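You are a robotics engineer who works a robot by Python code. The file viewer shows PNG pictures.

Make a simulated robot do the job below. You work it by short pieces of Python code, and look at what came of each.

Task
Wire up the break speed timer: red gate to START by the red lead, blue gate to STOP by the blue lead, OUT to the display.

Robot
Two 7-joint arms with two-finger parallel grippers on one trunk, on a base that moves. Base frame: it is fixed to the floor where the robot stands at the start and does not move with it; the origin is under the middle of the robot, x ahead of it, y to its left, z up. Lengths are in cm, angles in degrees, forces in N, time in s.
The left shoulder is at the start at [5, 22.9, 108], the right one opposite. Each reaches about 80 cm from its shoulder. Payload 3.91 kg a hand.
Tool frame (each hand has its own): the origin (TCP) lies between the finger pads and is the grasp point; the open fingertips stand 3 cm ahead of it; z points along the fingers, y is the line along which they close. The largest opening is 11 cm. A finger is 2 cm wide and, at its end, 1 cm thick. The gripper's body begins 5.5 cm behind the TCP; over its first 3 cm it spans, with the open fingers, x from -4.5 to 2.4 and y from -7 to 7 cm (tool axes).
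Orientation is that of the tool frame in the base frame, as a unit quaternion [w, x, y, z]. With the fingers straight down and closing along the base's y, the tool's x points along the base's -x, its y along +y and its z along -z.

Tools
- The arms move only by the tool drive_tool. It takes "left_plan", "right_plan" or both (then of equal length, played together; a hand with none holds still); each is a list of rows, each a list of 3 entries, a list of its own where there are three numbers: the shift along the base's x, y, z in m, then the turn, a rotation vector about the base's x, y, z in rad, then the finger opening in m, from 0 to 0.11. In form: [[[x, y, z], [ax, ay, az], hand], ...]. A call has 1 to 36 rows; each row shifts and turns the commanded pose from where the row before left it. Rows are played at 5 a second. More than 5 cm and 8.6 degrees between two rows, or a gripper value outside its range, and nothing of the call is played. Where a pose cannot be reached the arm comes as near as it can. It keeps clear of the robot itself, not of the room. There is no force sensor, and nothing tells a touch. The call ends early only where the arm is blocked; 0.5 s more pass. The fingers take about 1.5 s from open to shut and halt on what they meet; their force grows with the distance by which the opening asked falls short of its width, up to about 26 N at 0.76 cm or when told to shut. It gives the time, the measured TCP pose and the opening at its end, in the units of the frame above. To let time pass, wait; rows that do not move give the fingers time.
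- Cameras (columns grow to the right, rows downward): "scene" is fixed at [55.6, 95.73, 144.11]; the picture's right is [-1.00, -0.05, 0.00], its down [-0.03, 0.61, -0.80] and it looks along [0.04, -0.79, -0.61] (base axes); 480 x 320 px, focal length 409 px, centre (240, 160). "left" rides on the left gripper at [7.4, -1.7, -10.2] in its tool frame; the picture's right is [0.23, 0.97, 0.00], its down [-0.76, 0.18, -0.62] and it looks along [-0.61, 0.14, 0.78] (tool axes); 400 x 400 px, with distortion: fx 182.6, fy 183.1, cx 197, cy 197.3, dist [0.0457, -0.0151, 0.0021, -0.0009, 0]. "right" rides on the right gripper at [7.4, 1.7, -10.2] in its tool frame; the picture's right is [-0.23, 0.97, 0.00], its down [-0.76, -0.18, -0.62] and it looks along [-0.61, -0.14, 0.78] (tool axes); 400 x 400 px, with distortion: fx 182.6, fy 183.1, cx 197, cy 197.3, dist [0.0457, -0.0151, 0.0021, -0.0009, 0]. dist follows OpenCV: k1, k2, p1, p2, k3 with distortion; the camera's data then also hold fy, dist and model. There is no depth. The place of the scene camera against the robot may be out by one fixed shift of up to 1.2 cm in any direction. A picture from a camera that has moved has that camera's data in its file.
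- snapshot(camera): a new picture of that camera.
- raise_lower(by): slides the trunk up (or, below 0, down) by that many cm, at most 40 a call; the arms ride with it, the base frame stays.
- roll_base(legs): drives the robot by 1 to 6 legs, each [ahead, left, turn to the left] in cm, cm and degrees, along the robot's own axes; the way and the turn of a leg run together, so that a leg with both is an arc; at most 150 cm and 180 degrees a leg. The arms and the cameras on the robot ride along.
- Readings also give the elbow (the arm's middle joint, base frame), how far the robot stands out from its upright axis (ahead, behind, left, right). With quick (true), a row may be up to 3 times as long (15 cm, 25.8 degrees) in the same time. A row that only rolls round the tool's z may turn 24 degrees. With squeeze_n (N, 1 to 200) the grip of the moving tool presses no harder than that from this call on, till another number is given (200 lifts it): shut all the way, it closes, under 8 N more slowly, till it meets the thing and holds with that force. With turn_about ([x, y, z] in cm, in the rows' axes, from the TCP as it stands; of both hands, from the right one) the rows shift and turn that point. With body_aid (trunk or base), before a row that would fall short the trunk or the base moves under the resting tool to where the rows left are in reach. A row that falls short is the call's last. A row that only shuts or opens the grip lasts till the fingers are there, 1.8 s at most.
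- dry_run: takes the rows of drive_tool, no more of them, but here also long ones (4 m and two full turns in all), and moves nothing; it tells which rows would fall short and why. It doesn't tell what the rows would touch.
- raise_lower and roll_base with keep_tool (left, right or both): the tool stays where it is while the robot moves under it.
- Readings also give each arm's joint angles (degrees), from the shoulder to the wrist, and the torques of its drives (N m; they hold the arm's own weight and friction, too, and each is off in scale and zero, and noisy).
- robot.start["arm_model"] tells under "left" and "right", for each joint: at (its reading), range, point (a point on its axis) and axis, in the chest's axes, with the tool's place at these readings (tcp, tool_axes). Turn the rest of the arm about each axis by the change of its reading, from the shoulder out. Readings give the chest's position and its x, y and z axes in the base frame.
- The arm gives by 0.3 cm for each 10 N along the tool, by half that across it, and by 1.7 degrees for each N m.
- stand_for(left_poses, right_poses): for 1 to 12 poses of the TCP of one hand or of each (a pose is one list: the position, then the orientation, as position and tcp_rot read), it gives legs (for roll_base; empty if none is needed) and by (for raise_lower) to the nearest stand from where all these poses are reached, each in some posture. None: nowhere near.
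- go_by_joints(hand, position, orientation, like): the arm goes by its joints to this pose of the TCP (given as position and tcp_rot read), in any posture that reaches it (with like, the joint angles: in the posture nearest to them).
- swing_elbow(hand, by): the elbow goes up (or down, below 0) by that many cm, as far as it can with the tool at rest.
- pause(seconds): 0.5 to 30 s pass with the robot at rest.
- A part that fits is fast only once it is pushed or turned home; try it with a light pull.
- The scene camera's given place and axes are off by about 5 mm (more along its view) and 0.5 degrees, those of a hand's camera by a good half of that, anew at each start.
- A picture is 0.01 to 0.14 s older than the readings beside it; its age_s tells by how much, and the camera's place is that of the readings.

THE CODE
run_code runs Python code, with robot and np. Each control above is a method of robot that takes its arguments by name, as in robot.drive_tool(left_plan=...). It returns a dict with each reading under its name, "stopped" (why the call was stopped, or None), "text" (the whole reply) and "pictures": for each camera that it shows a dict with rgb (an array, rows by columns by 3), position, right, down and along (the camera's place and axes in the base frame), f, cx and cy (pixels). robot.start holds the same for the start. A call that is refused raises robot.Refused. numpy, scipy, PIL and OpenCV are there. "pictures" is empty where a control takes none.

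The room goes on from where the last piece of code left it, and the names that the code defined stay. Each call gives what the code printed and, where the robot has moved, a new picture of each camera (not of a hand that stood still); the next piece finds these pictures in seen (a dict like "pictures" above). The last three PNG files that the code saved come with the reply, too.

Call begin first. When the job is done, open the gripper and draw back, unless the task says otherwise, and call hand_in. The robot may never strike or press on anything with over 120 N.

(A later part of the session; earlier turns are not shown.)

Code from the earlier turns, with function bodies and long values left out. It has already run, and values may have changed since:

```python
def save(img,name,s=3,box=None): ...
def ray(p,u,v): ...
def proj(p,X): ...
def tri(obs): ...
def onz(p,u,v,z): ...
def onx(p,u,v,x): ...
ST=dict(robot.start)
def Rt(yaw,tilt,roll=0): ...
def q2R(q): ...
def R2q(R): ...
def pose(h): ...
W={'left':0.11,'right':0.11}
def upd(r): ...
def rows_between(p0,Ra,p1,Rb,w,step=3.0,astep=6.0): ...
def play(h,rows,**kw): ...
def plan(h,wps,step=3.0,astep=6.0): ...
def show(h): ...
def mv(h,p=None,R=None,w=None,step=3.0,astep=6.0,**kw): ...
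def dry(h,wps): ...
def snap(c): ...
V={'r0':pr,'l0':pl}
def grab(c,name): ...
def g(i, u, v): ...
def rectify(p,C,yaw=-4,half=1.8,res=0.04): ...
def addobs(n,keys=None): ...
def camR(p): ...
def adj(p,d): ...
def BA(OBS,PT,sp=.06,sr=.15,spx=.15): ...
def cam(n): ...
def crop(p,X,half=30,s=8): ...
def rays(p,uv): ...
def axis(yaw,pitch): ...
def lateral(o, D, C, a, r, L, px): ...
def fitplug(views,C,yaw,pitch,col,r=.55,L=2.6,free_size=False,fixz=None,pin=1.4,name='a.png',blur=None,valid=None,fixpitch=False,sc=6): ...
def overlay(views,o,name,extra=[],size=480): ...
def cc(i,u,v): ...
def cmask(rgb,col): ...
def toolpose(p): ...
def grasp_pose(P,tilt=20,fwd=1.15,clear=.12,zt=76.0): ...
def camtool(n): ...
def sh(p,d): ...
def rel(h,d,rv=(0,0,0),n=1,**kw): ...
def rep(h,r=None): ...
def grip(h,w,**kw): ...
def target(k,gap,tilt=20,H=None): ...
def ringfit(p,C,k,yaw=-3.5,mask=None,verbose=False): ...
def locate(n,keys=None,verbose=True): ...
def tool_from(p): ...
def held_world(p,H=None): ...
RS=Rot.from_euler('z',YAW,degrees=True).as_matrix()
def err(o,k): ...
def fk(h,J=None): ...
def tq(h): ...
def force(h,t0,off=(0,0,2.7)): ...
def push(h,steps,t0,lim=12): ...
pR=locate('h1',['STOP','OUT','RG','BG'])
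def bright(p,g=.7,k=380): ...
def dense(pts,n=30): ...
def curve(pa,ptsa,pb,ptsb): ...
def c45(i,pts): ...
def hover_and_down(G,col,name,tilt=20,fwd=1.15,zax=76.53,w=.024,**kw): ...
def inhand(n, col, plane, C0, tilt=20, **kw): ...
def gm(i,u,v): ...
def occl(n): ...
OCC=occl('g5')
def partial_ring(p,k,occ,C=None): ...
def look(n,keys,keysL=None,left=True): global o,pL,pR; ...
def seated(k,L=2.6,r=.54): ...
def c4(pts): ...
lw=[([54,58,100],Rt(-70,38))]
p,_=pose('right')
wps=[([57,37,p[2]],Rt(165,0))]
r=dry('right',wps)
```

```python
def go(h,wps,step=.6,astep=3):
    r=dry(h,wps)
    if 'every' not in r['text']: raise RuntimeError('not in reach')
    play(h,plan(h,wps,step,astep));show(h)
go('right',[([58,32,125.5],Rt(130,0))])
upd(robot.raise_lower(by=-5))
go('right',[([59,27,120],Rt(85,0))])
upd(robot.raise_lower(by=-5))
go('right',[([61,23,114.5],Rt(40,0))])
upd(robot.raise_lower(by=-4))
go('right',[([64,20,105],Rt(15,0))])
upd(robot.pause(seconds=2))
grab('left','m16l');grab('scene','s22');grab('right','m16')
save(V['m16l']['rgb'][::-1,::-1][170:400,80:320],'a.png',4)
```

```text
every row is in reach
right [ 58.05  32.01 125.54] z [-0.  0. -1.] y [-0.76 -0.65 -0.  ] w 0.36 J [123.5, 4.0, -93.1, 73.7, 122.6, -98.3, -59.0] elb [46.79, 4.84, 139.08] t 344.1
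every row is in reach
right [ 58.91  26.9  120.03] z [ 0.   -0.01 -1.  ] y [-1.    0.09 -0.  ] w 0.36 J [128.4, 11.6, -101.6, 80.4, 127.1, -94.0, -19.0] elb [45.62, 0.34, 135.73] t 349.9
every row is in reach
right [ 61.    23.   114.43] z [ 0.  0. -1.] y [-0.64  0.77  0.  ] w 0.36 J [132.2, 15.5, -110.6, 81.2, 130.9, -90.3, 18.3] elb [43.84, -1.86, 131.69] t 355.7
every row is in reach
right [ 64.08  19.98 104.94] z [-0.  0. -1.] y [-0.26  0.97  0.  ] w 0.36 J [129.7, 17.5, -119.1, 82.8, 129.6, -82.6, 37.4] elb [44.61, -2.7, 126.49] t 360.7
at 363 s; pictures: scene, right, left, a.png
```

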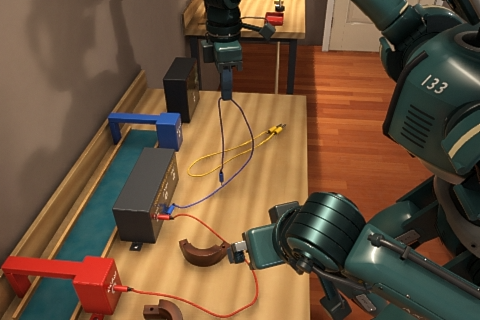

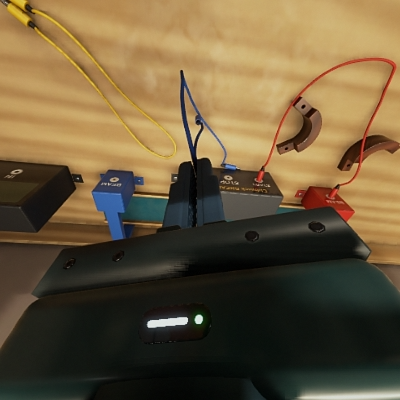

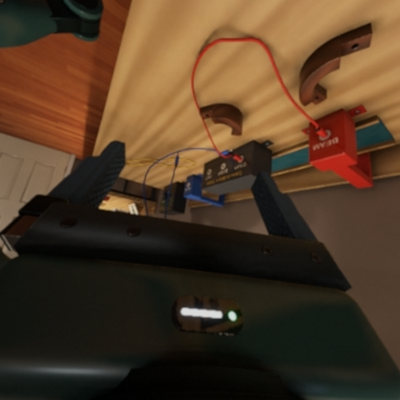

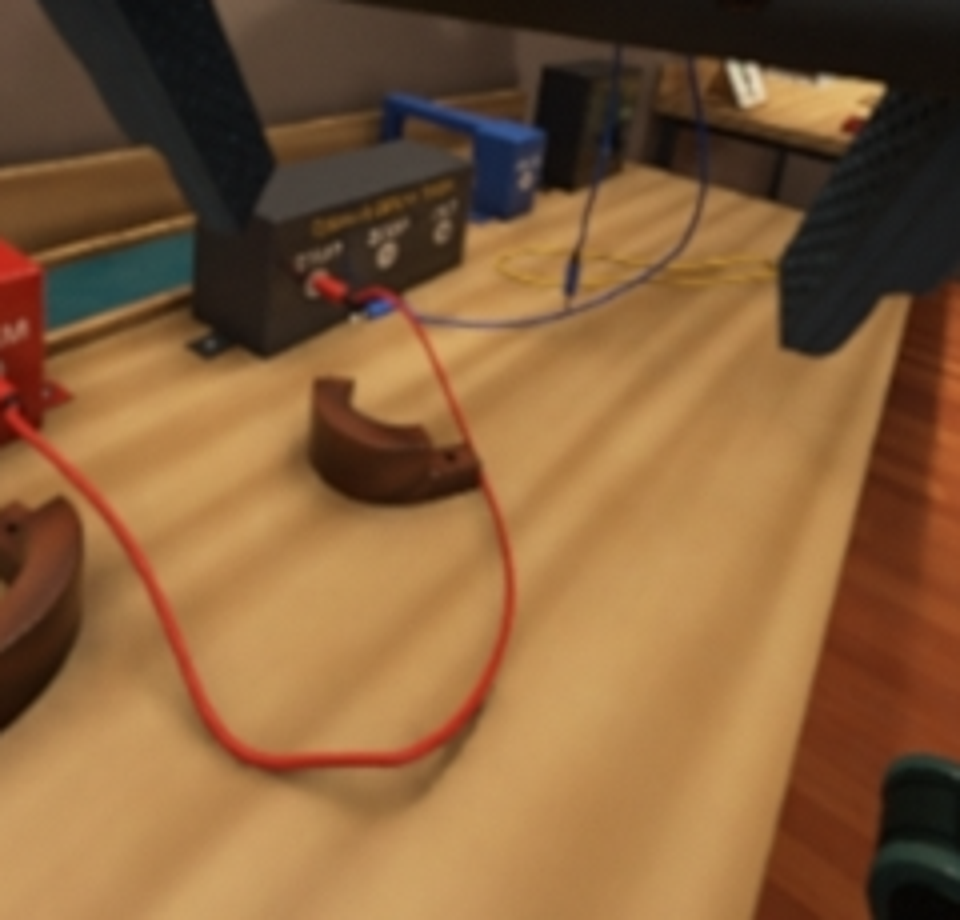

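```python
go('right',[([63,18,102],Rt(30,0)),([62,9,98],Rt(60,0))])
upd(robot.pause(seconds=1));grab('scene','s23')
go('right',[([62,1,90],Rt(80,0)),([62,-2,83],Rt(85,0))])
upd(robot.pause(seconds=1));grab('scene','s24');grab('left','m17l')
save(np.hstack([V[n]['rgb'][90:250,140:300] for n in('s23','s24')]),'a.png',5)
```

```text
every row is in reach
right [61.89  8.97 97.89] z [ 0. -0. -1.] y [-0.86  0.5  -0.  ] w 0.36 J [124.7, 38.7, -120.3, 100.4, 114.9, -79.2, -7.7] elb [42.26, -13.1, 121.6] t 368.2
every row is in reach
right [62.15 -1.97 82.99] z [-0.01  0.   -1.  ] y [-1.    0.08  0.01] w 0.36 J [105.6, 54.1, -122.4, 99.7, 96.5, -69.3, -43.5] elb [39.94, -19.53, 112.41] t 376.1
at 378 s; pictures: scene, right, a.png
```

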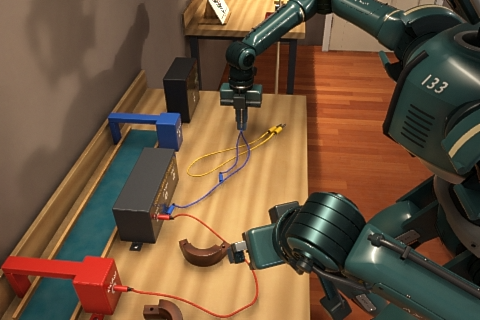

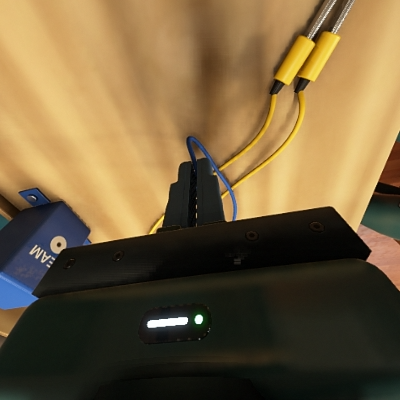

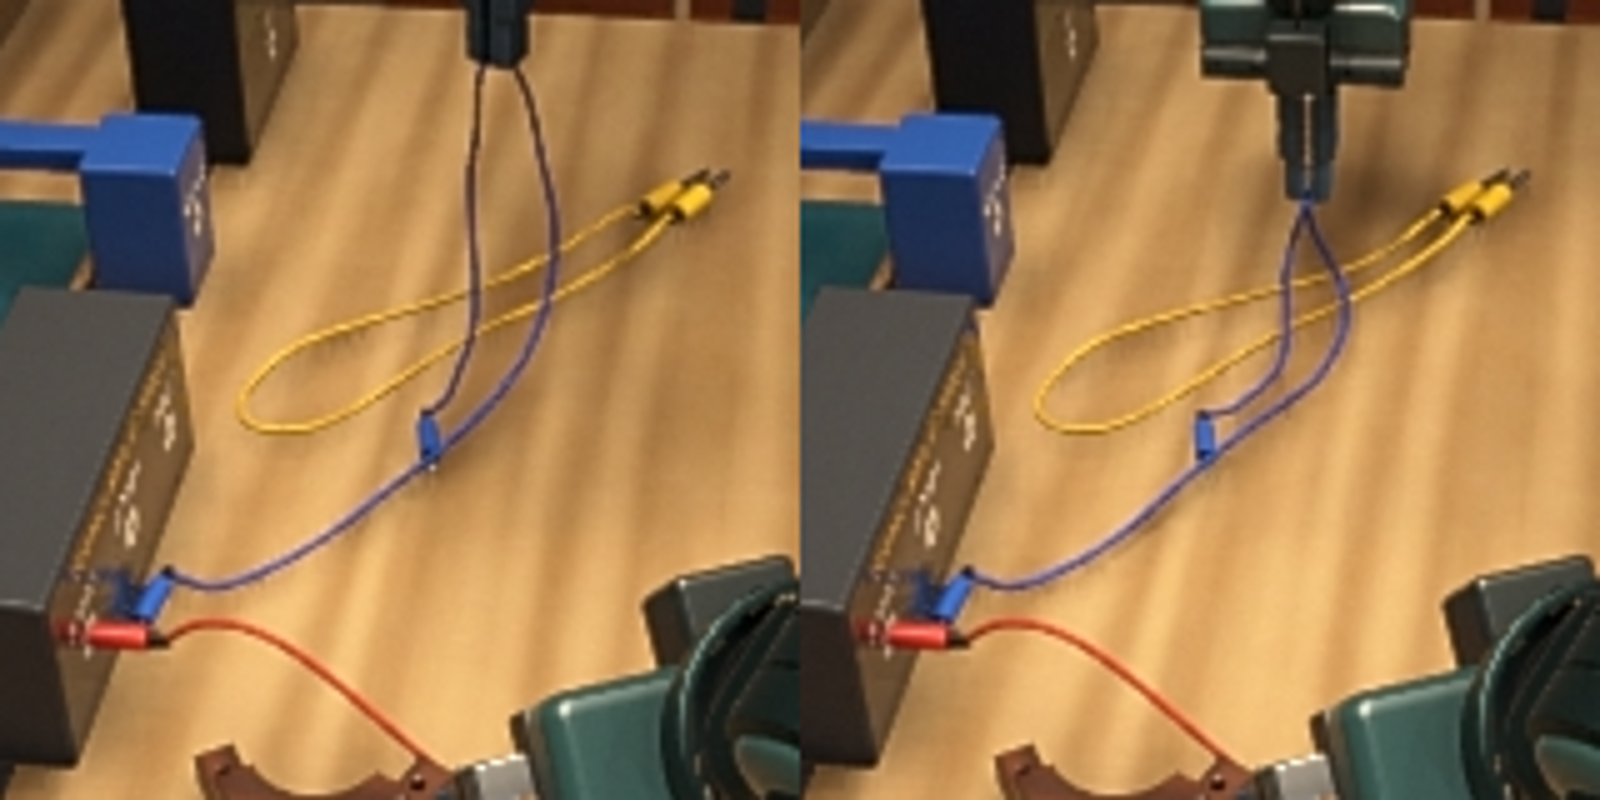

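```python
go('right',[([62.5,-1,81],Rt(70,0))])
grip('right',.012);grip('right',.024);upd(robot.pause(seconds=1))
go('right',[([62.5,-1,90],Rt(60,0)),([66,20,93],Rt(30,8))],2,5)
grab('right','n0');grab('scene','s25')
save(V['n0']['rgb'],'a.png',4,(0,0,400,240));save(V['s25']['rgb'][90:250,140:300],'b.png',5)
```

```text
every row is in reach
right [62.57 -0.99 80.93] z [ 0.  0. -1.] y [-0.94  0.34 -0.  ] w 0.36 J [102.8, 52.1, -122.4, 98.7, 94.8, -66.7, -26.7] elb [41.05, -18.67, 111.42] t 379.7
[62.57 -0.99 80.95]  [ 9.6  -1.41  5.74 -0.13 -0.05  0.17 -0.04] 1.23
[62.37 -1.02 80.88]  [ 9.57 -1.73  5.68 -0.05 -0.08  0.17 -0.11] 2.46
every row is in reach
right [66.16 19.9  93.01] z [ 0.11  0.07 -0.99] y [-0.5   0.87  0.  ] w 2.46 J [111.7, 23.9, -112.6, 91.7, 105.6, -70.3, 32.8] elb [48.1, -6.05, 118.08] t 388.0
at 388 s; pictures: scene, right, a.png, b.png
```

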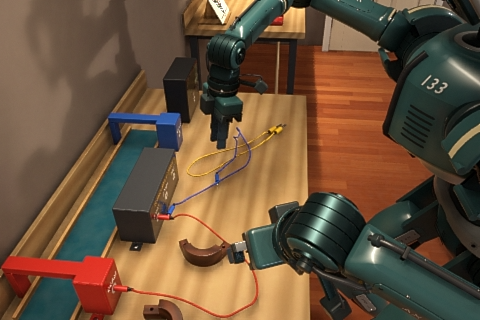

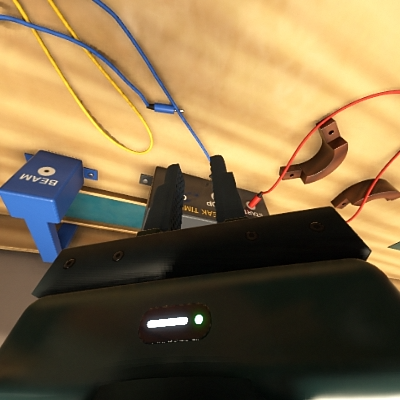

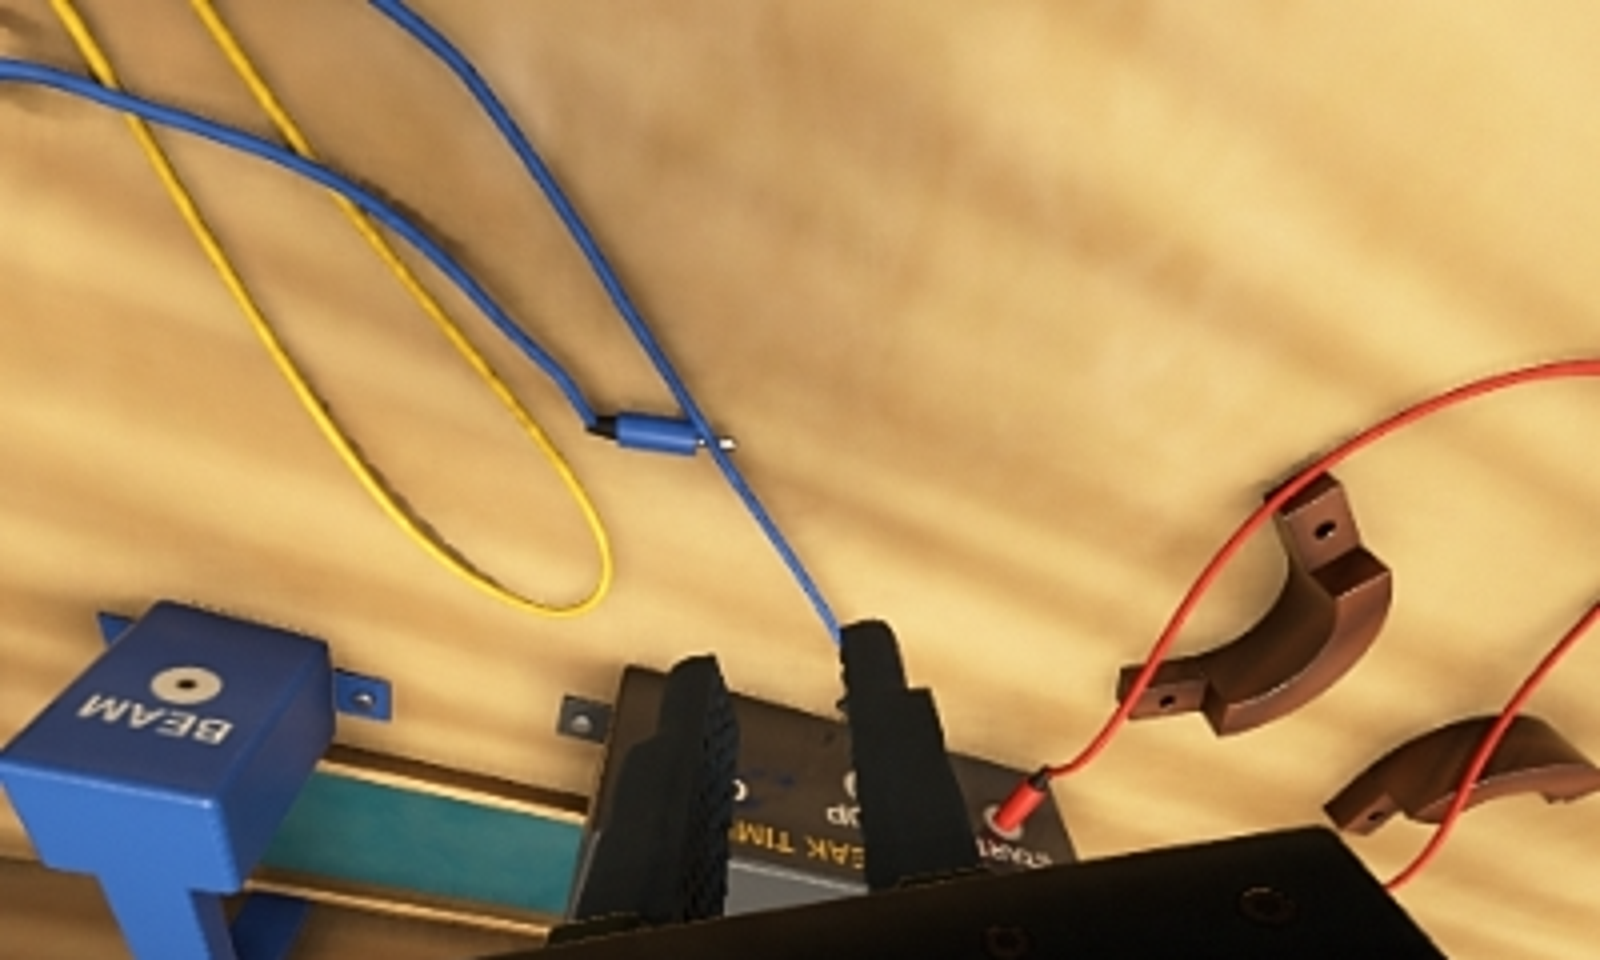

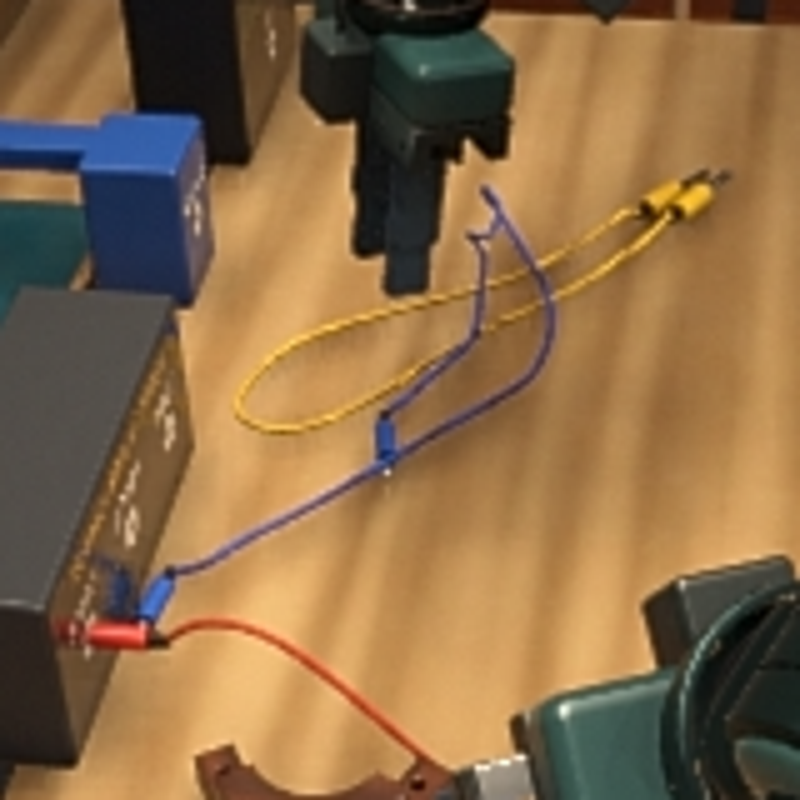

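```python
a=cam('n0')
print(np.array([onz(a,u/4-.5,v/4-.5,76.5) for u,v in[(600,270),(712,440),(770,535),(835,632)]]))
print('B2',onz(a,657/4-.5,436/4-.5,76.53),onz(a,733/4-.5,444/4-.5,76.53))
W['right']=.022
go('right',[([70.8,22.7,84],Rt(47,15))],2,5);grab('right','n1')
save(V['n1']['rgb'],'a.png',5,(100,60,300,240))
```

```text
[[63.67 14.18 76.5 ]
 [67.36 18.3  76.5 ]
 [70.09 21.12 76.5 ]
 [73.48 24.91 76.5 ]]
B2 [67.75 16.49 76.53] [67.27 19.01 76.53]
every row is in reach
right [70.89 22.79 83.89] z [ 0.18  0.19 -0.96] y [-0.73  0.68 -0.  ] w 2.26 J [99.4, 19.2, -115.0, 81.2, 99.3, -55.0, 12.4] elb [50.34, -3.53, 112.13] t 389.9
at 391 s; pictures: scene, right, a.png
```

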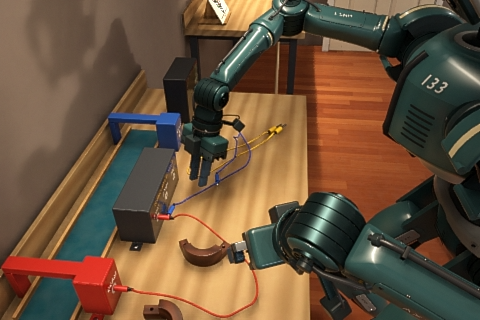

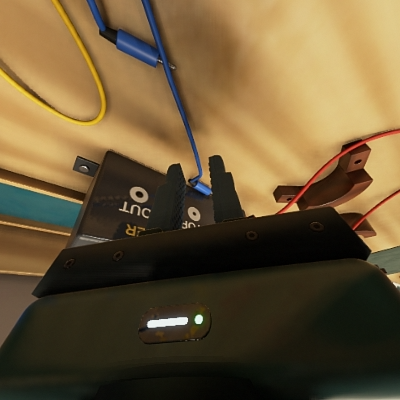

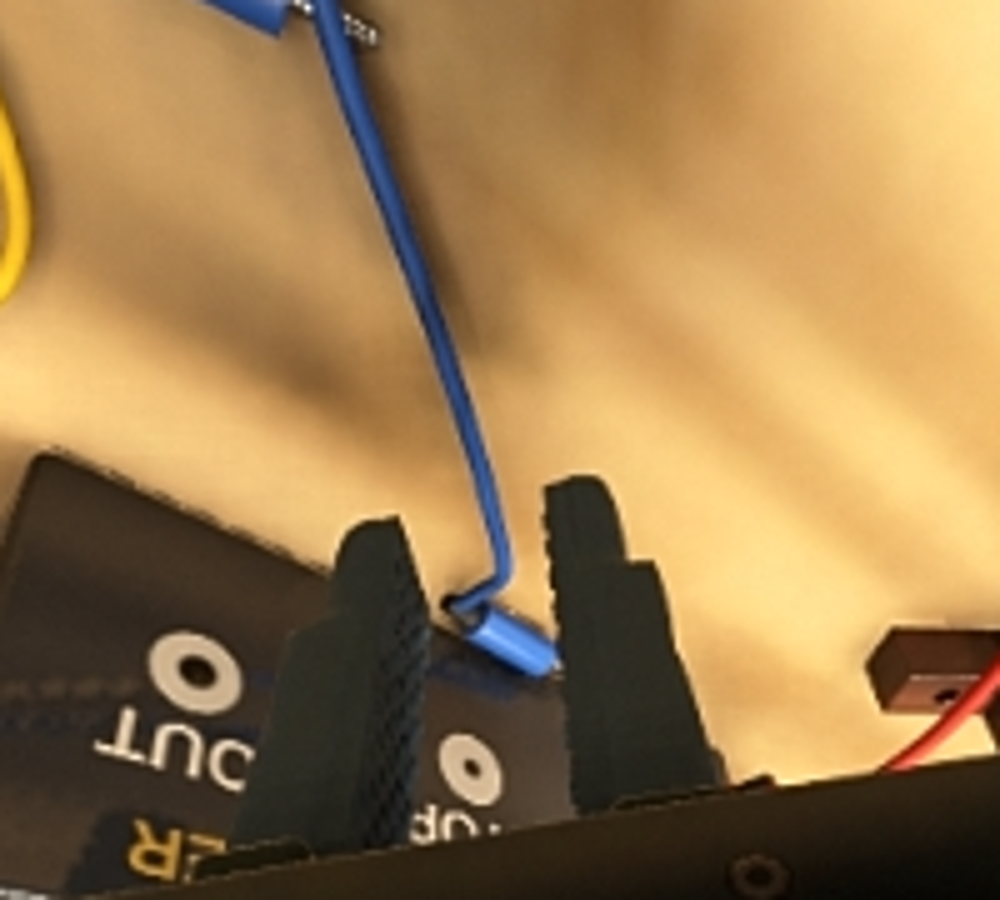

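```python
go('right',[([70.55,21.75,81],Rt(48,6))],1,4);t0=tq('right')
go('right',[([70.55,21.75,79.5],Rt(48,6))],.7,4);print(force('right',t0))
rel('right',[0,0,79.17-ST['right_position'][2]]);print(force('right',t0))
grip('right',0.0,squeeze_n=10)
if .2<ST['right_width']<.5:
    go('right',[([70,21.5,81],Rt(48,6)),([63,21,81],Rt(60,6)),([57,21,80.5],Rt(78,6)),([55,21,79.6],Rt(85,6))],.5,3)
    upd(robot.pause(seconds=1))
grab('scene','s26');save(V['s26']['rgb'][90:250,140:300],'b.png',5)
```

```text
every row is in reach
right [70.35 21.75 81.07] z [ 0.07  0.08 -0.99] y [-0.75  0.67 -0.  ] w 2.26 J [96.0, 14.8, -115.8, 73.5, 102.5, -63.0, 6.8] elb [51.48, -1.35, 110.64] t 392.3
every row is in reach
right [70.65 21.86 79.5 ] z [ 0.07  0.08 -0.99] y [-0.74  0.67  0.  ] w 2.26 J [94.0, 14.1, -116.0, 71.7, 101.6, -62.0, 6.3] elb [51.41, -1.25, 109.47] t 394.0
[0.33 0.2  0.54]
[ 0.96  0.26 -0.61]
[70.67 21.7  79.19]  [12.66 -0.59  5.68 -0.72 -0.08  0.24 -0.1 ] 0.35
every row is in reach
right [54.97 21.17 79.62] z [ 0.01  0.11 -0.99] y [-1.    0.09 -0.  ] w 0.35 J [100.1, 25.8, -119.9, 110.9, 90.1, -56.9, -2.7] elb [49.58, -7.3, 112.34] t 406.8
at 409 s; pictures: scene, right, b.png
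```

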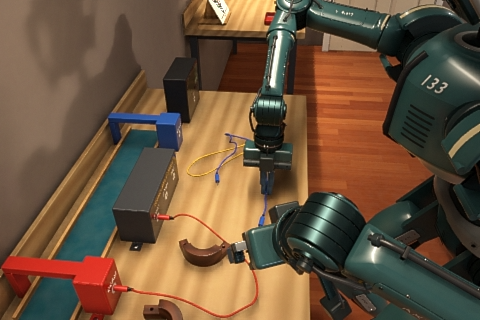

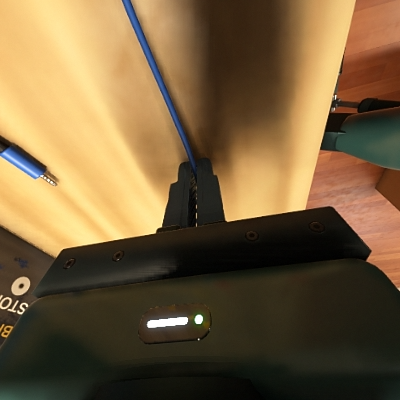

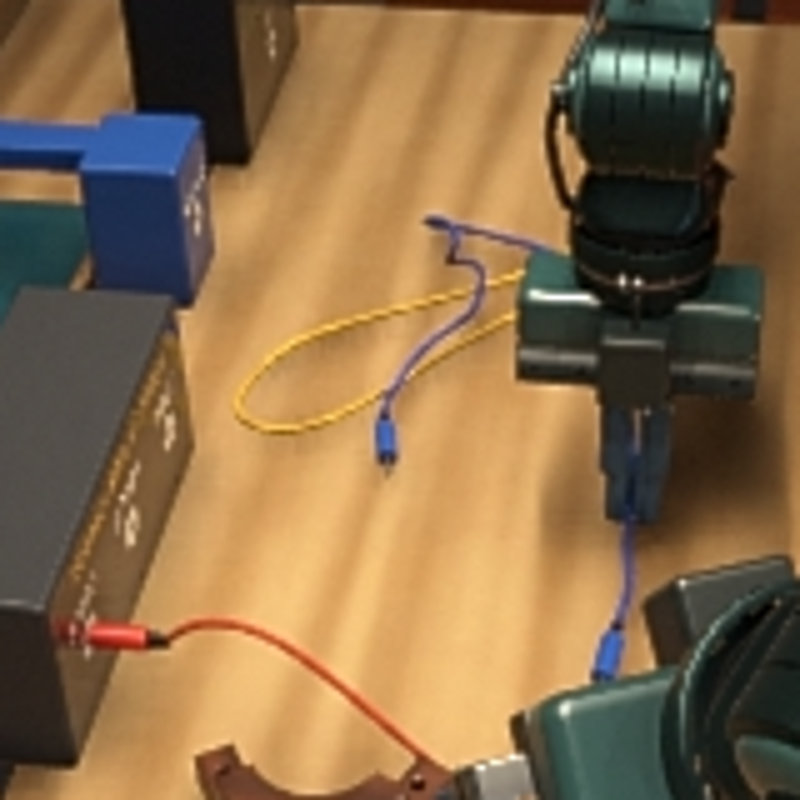

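```python
rel('right',[0,0,-.3]);grip('right',.012);grip('right',.024);upd(robot.pause(seconds=1))
go('right',[([55,21,86],Rt(85,6)),([62,2,90],Rt(60,6))],2,5);grab('right','n2')
go('right',[([66,17,87],Rt(60,12))],2,5);grab('right','n3')
go('right',[([67.5,15,84],Rt(95,18))],2,5);grab('right','n4')
grab('scene','s27');save(V['s27']['rgb'][90:250,140:300],'b.png',5)
save(V['n2']['rgb'],'c.png',4,(50,0,400,240))
save(np.hstack([V[n]['rgb'][40:220,110:290] for n in('n3','n4')]),'a.png',4.5)
```

```text
[54.89 21.04 79.44]  [10.03 -0.48  5.42  0.15 -0.02  0.3  -0.08] 1.13
[54.89 21.04 79.44]  [10.37 -0.44  5.88  0.15 -0.08  0.32 -0.07] 2.36
every row is in reach
right [61.92  2.11 89.88] z [ 0.05  0.09 -0.99] y [-0.87  0.5   0.  ] w 2.36 J [113.8, 54.1, -119.7, 104.8, 102.7, -71.1, -15.1] elb [39.32, -19.33, 114.99] t 417.6
every row is in reach
right [66.28 17.04 86.99] z [ 0.1   0.18 -0.98] y [-0.86  0.5   0.  ] w 2.36 J [105.5, 31.0, -115.4, 94.5, 102.8, -60.7, -1.5] elb [47.55, -9.85, 114.33] t 420.2
every row is in reach
right [67.3  15.05 84.04] z [-0.02  0.31 -0.95] y [-1.   -0.09 -0.01] w 2.36 J [95.3, 35.1, -108.6, 85.9, 109.9, -62.4, -51.1] elb [47.19, -11.23, 109.89] t 422.2
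at 424 s; pictures: scene, right, b.png, c.png, a.png
```

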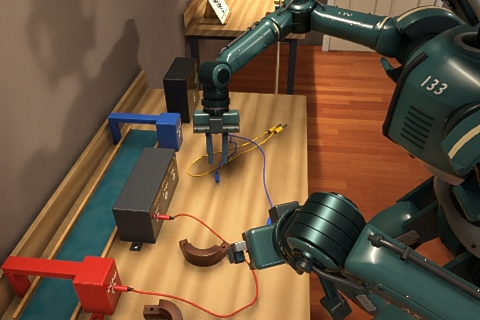

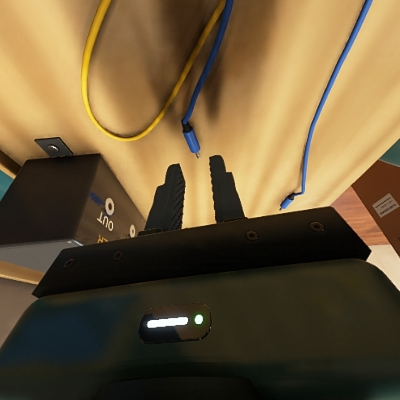

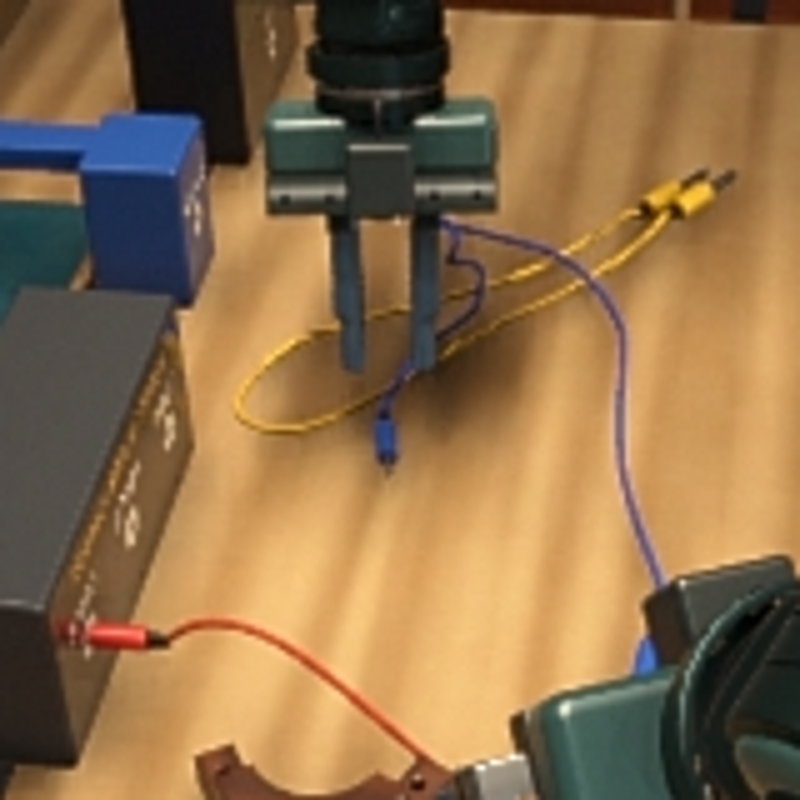

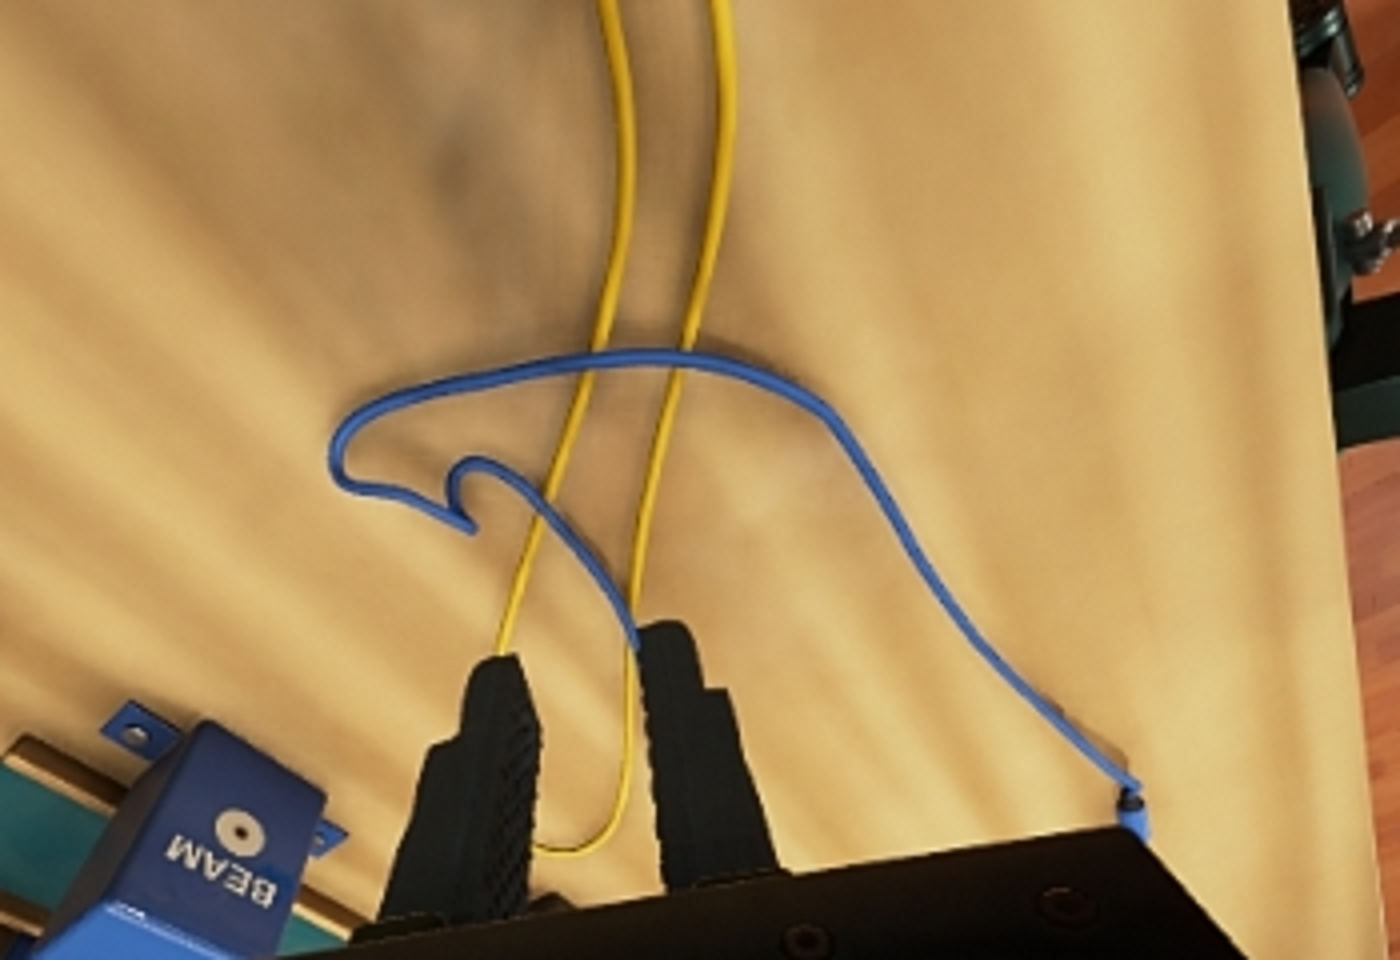

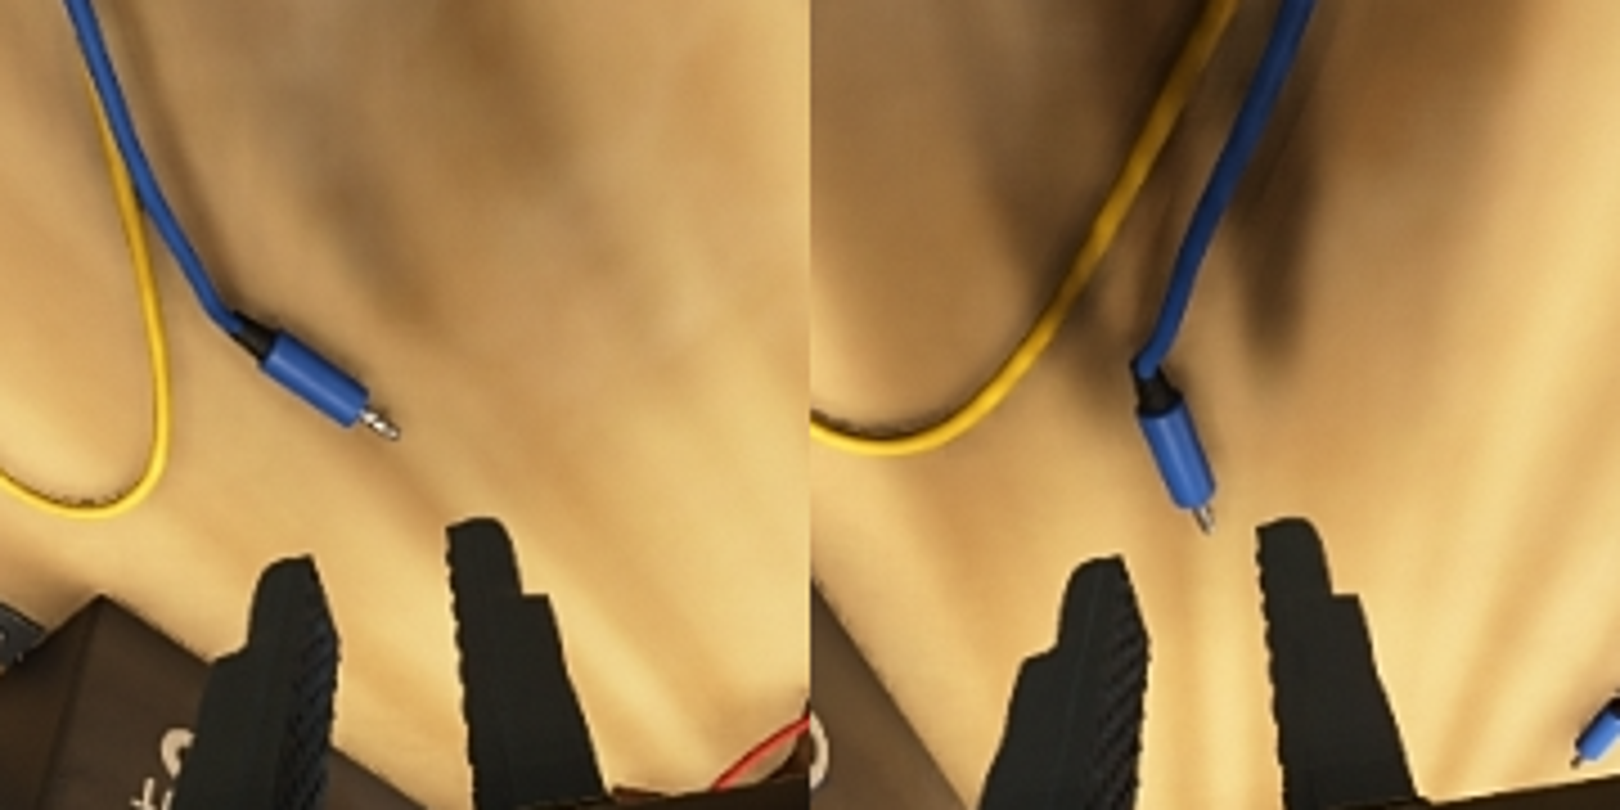

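```python
a,b=cam('n3'),cam('n4')
B2=fitplug([a,b],onz(b,*c45(1,[(1178,455)])[0],76.53),100,0,'blue',fixz=76.53,fixpitch=True,name='b.png')
c=onz(b,287,202,76.53);print(c)
go('right',[([62,22,88],Rt(80,15)),([c[0]-1,c[1],87],Rt(45,14))],2,5);grab('right','p0')
go('right',[([c[0],c[1]-1.5,84],Rt(75,18))],2,5);grab('right','p1')
B1=fitplug([cam('p0'),cam('p1')],c,75,0,'blue',fixz=76.53,fixpitch=True)
```

```text
{'C': [67.49, 16.58, 76.53], 'a': [-0.16, 0.99, 0.0], 'r': 0.55, 'L': 2.6, 'yaw': 99.12, 'pitch': 0, 'tip': [67.06, 19.25, 76.53], 'pin': 1.4}
[53.76 32.08 76.53]
every row is in reach
right [52.78 31.88 87.02] z [ 0.17  0.17 -0.97] y [-0.71  0.71 -0.  ] w 2.36 J [110.7, 9.6, -114.1, 112.4, 89.4, -55.6, 56.9] elb [50.25, 1.5, 118.09] t 426.9
every row is in reach
right [53.9  30.68 83.98] z [ 0.08  0.29 -0.95] y [-0.97  0.26  0.  ] w 2.36 J [104.5, 16.0, -116.4, 110.7, 90.1, -47.5, 18.5] elb [50.27, -2.26, 114.53] t 428.9
{'C': [54.14, 31.68, 76.53], 'a': [0.18, 0.98, 0.0], 'r': 0.55, 'L': 2.6, 'yaw': 79.56, 'pitch': 0, 'tip': [54.63, 34.33, 76.53], 'pin': 1.4}
at 429 s; pictures: scene, right, b.png, a.png
```

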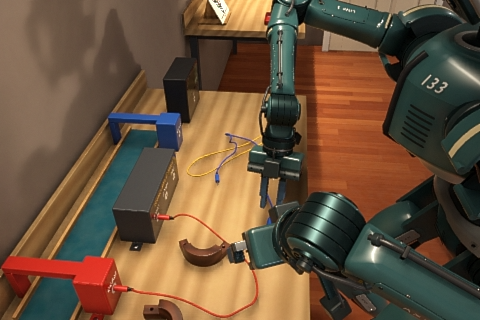

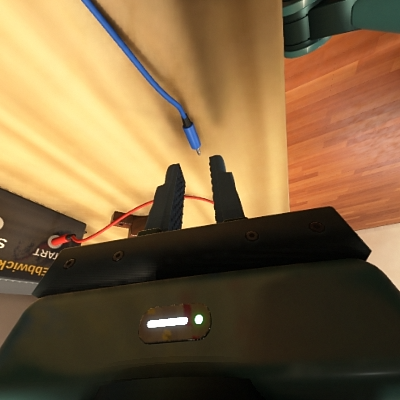

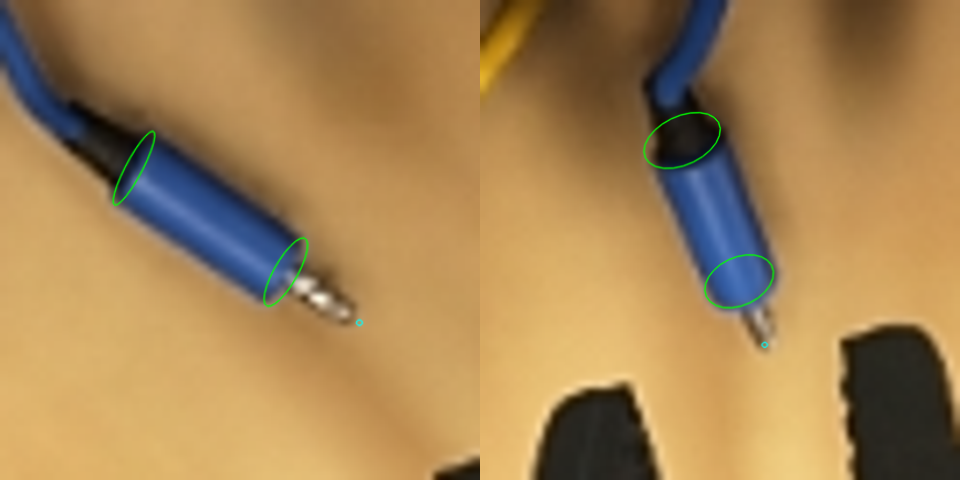

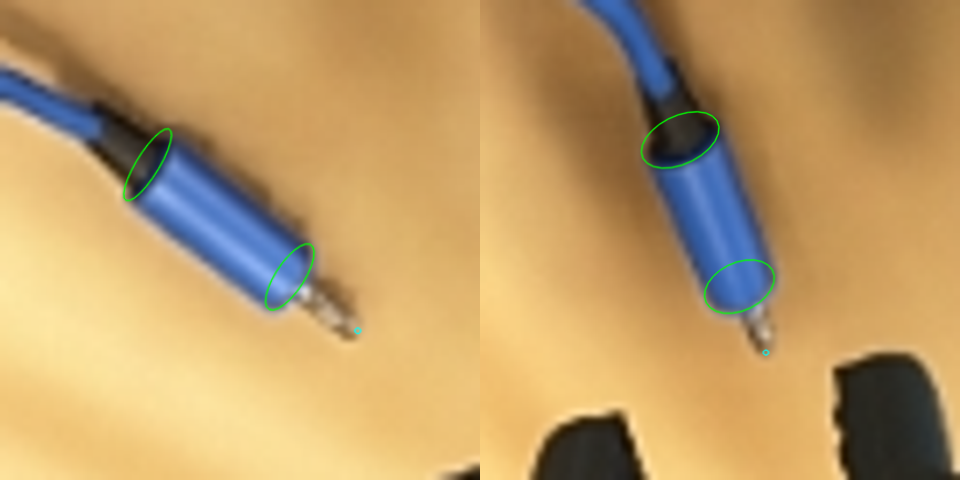

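```python
gp,gR=grasp_pose(B1);tp,tR=target('STOP',1.0)
dry('right',[(gp,gR),(gp+[0,0,6],gR),([66,28,87],Rt(30,20)),(tp,tR),(tp+[3.5,0,0],tR)])
G=hover_and_down(B1,'blue','p2',fwd=1.2)
```

```text
every row is in reach
right [53.76 30.55 81.32] z [ 0.06  0.34 -0.94] y [-0.98  0.18  0.  ] w 2.36 J [100.5, 17.2, -118.3, 110.3, 85.8, -43.4, 14.1] elb [50.57, -2.75, 112.77] t 429.6
{'C': [54.09, 31.59, 76.53], 'a': [0.18, 0.98, 0.0], 'r': 0.55, 'L': 2.6, 'yaw': 79.74, 'pitch': 0, 'tip': [54.57, 34.25, 76.53], 'pin': 1.4}
[53.74 30.54 81.28] [53.76 30.55 81.32] [53.88 30.41 79.22]
[ 0.4   0.5  -1.22] [54.03, 30.34, 79.42]
[ 0.24  0.4  -1.03] [54.11, 30.36, 79.25]
cam-tcp [53.96 30.51 79.13]
{'C': [54.09, 31.7, 76.53], 'a': [0.21, 0.98, 0.0], 'r': 0.55, 'L': 2.6, 'yaw': 77.6, 'pitch': 0, 'tip': [54.67, 34.34, 76.53], 'pin': 1.4}
in tool [-0.23  0.08  2.85] [-0.94 -0.04  0.34]
at 433 s; pictures: scene, right, a.png
```

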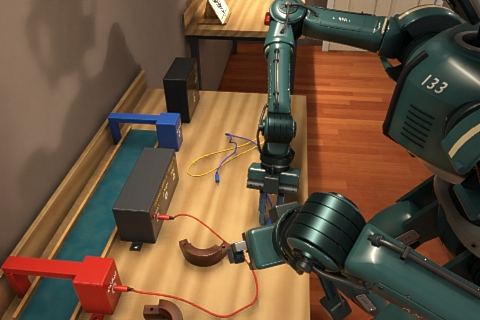

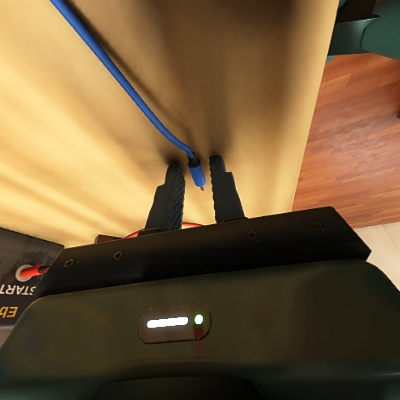

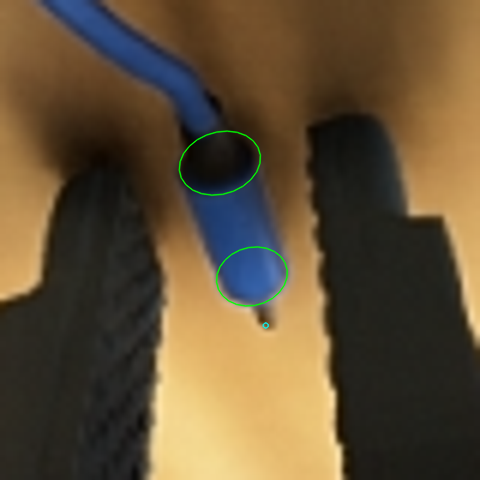

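```python
HELD=inhand('p2b','blue',2.55,1.0,pin=1.35);print(HELD)
grip('right',0.0,squeeze_n=8);grip('right',0.0,squeeze_n=200)
grab('right','p3')
rel('right',[0,0,4],n=4);grab('right','p4')
save(np.hstack([V[n]['rgb'][135:205,165:235] for n in('g5','p2b','p3','p4')]),'b.png',6)
KEY='STOP';tp,tR=target(KEY,1.0)
go('right',[([62,29,86],Rt(55,20)),([68,28,86],Rt(15,20)),(tp+[-2,0,1],tR),(tp,tR)],1,3)
go('left',[([66,50,96],Rt(-70,40)),([71.5,43.5,89],Rt(-70,40))],2,5)
d=look('p5',['OUT','BG'],['STOP','OUT']);P=partial_ring(pR,KEY,OCC)
```

```text
{'C': [1.13, 0.08, -2.55], 'a': [1.0, -0.04, 0.0], 'r': 0.55, 'L': 2.6, 'yaw': -2.35, 'pitch': 0, 'tip': [3.78, -0.02, -2.55], 'pin': 1.35}
{'C': array([-0.19,  0.1 ,  2.78]), 'a': array([-0.94,  0.  ,  0.34]), 'L': 2.6, 'r': 0.55, 'pin': 1.35}
[54.1  30.37 79.23]  [10.28 -0.43  6.12  0.44 -0.1   0.51 -0.06] 1.03
[54.11 30.37 79.23]  [10.13 -0.32  5.99  0.25 -0.1   0.46 -0.1 ] 0.96
every row is in reach
right [73.24 27.94 82.95] z [ 0.34 -0.02 -0.94] y [0.06 1.   0.  ] w 0.98 J [100.2, 2.4, -120.9, 70.9, 90.1, -58.2, 74.2] elb [51.81, 5.29, 112.54] t 446.1
every row is in reach
left [71.45 43.58 89.09] z [ 0.22 -0.61 -0.76] y [0.94 0.35 0.  ] w 11.01 J [64.0, 45.2, -59.9, 88.3, 93.8, -66.3, -35.8] elb [42.22, 71.48, 99.16] t 449.9
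p5 [('OUT', [-0.0, -0.01, 0.1]), ('BG', [-0.0, -0.04, 0.1])]
  corr [-0.01 -0.06  0.04  0.06  0.05 -0.01] res [-0.15 -0.15  0.15  0.03]
p5l [('STOP', [0.01, 0.11, 0.01])]
  corr [-0.03  0.01  0.   -0.01 -0.04 -0.01] res [-0.16  0.06]
STOP tip rel (depth,left,up) [-0.95  0.08 -0.17] yaw/pitch [0.16 0.06]
partial STOP offset(left,up) [-0.01  0.01] rms 5.1 802 [ 27.71 140.81]
at 452 s; pictures: scene, right, left, b.png, a.png
```

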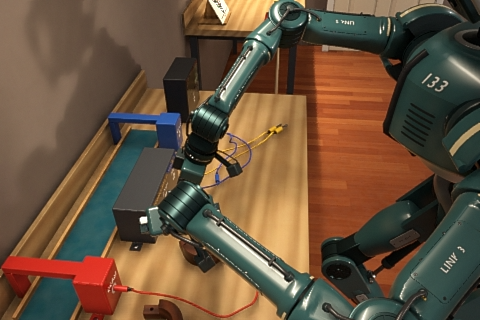

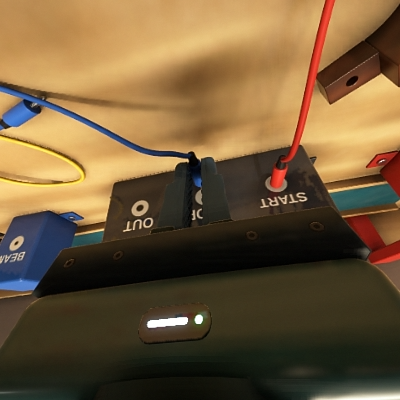

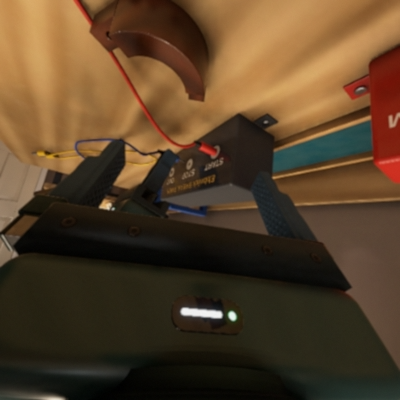

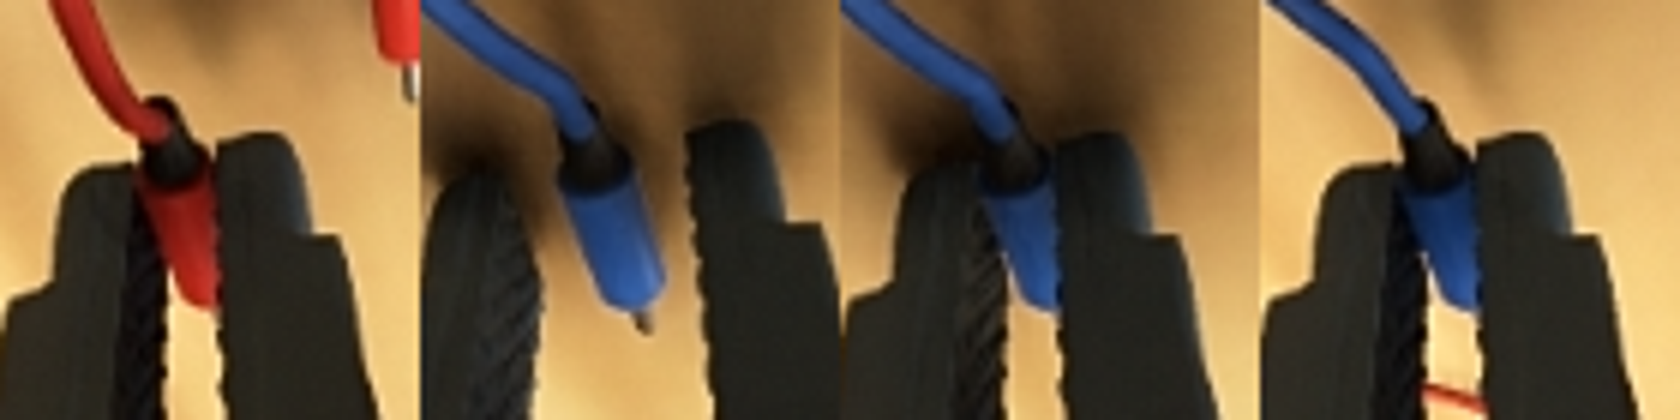

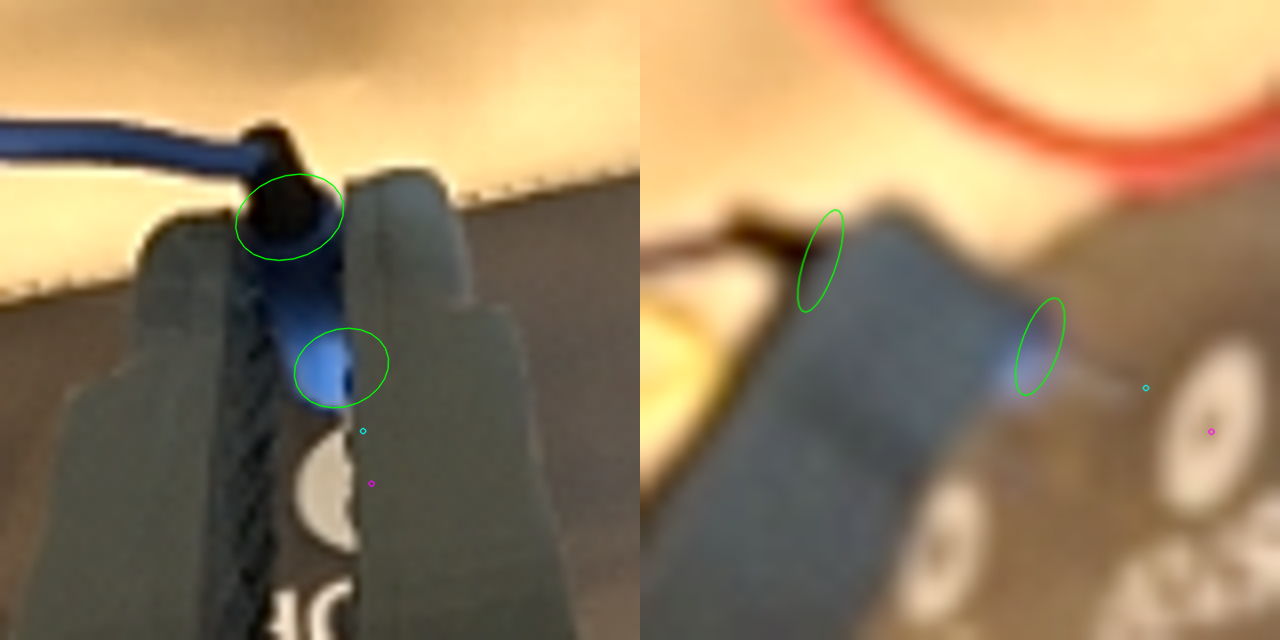

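```python
rel('right',RS@[.4,-.08,.1]);t0=tq('right')
push('right',[.25,.2,.2,.2,.2],t0,7)
look('p6',['OUT','BG'],['OUT'])
```

```text
step 0.25 pos [-4.2  -0.09  2.53] fk [-4.16 -0.05  2.51] F [-0.55 -0.05  0.58]
step 0.2 pos [-3.98 -0.04  2.5 ] fk [-3.94  0.01  2.52] F [ 0.2  -0.1  -0.46]
step 0.2 pos [-3.77 -0.1   2.48] fk [-3.72 -0.01  2.5 ] F [-0.31 -0.3   0.26]
step 0.2 pos [-3.52 -0.07  2.59] fk [-3.57 -0.03  2.55] F [ 0.77 -0.5  -0.59]
step 0.2 pos [-3.38 -0.1   2.6 ] fk [-3.48 -0.05  2.52] F [ 2.36 -0.18 -0.17]
p6 [('OUT', [-0.0, -0.01, 0.05])]
  corr [ 0.01 -0.04  0.    0.03  0.01  0.01] res [ 0.01 -0.07]
p6l []
STOP tip rel (depth,left,up) [ 0.41 -0.01 -0.04] yaw/pitch [ 0.16 -0.07]
at 458 s; pictures: scene, right, a.png
```

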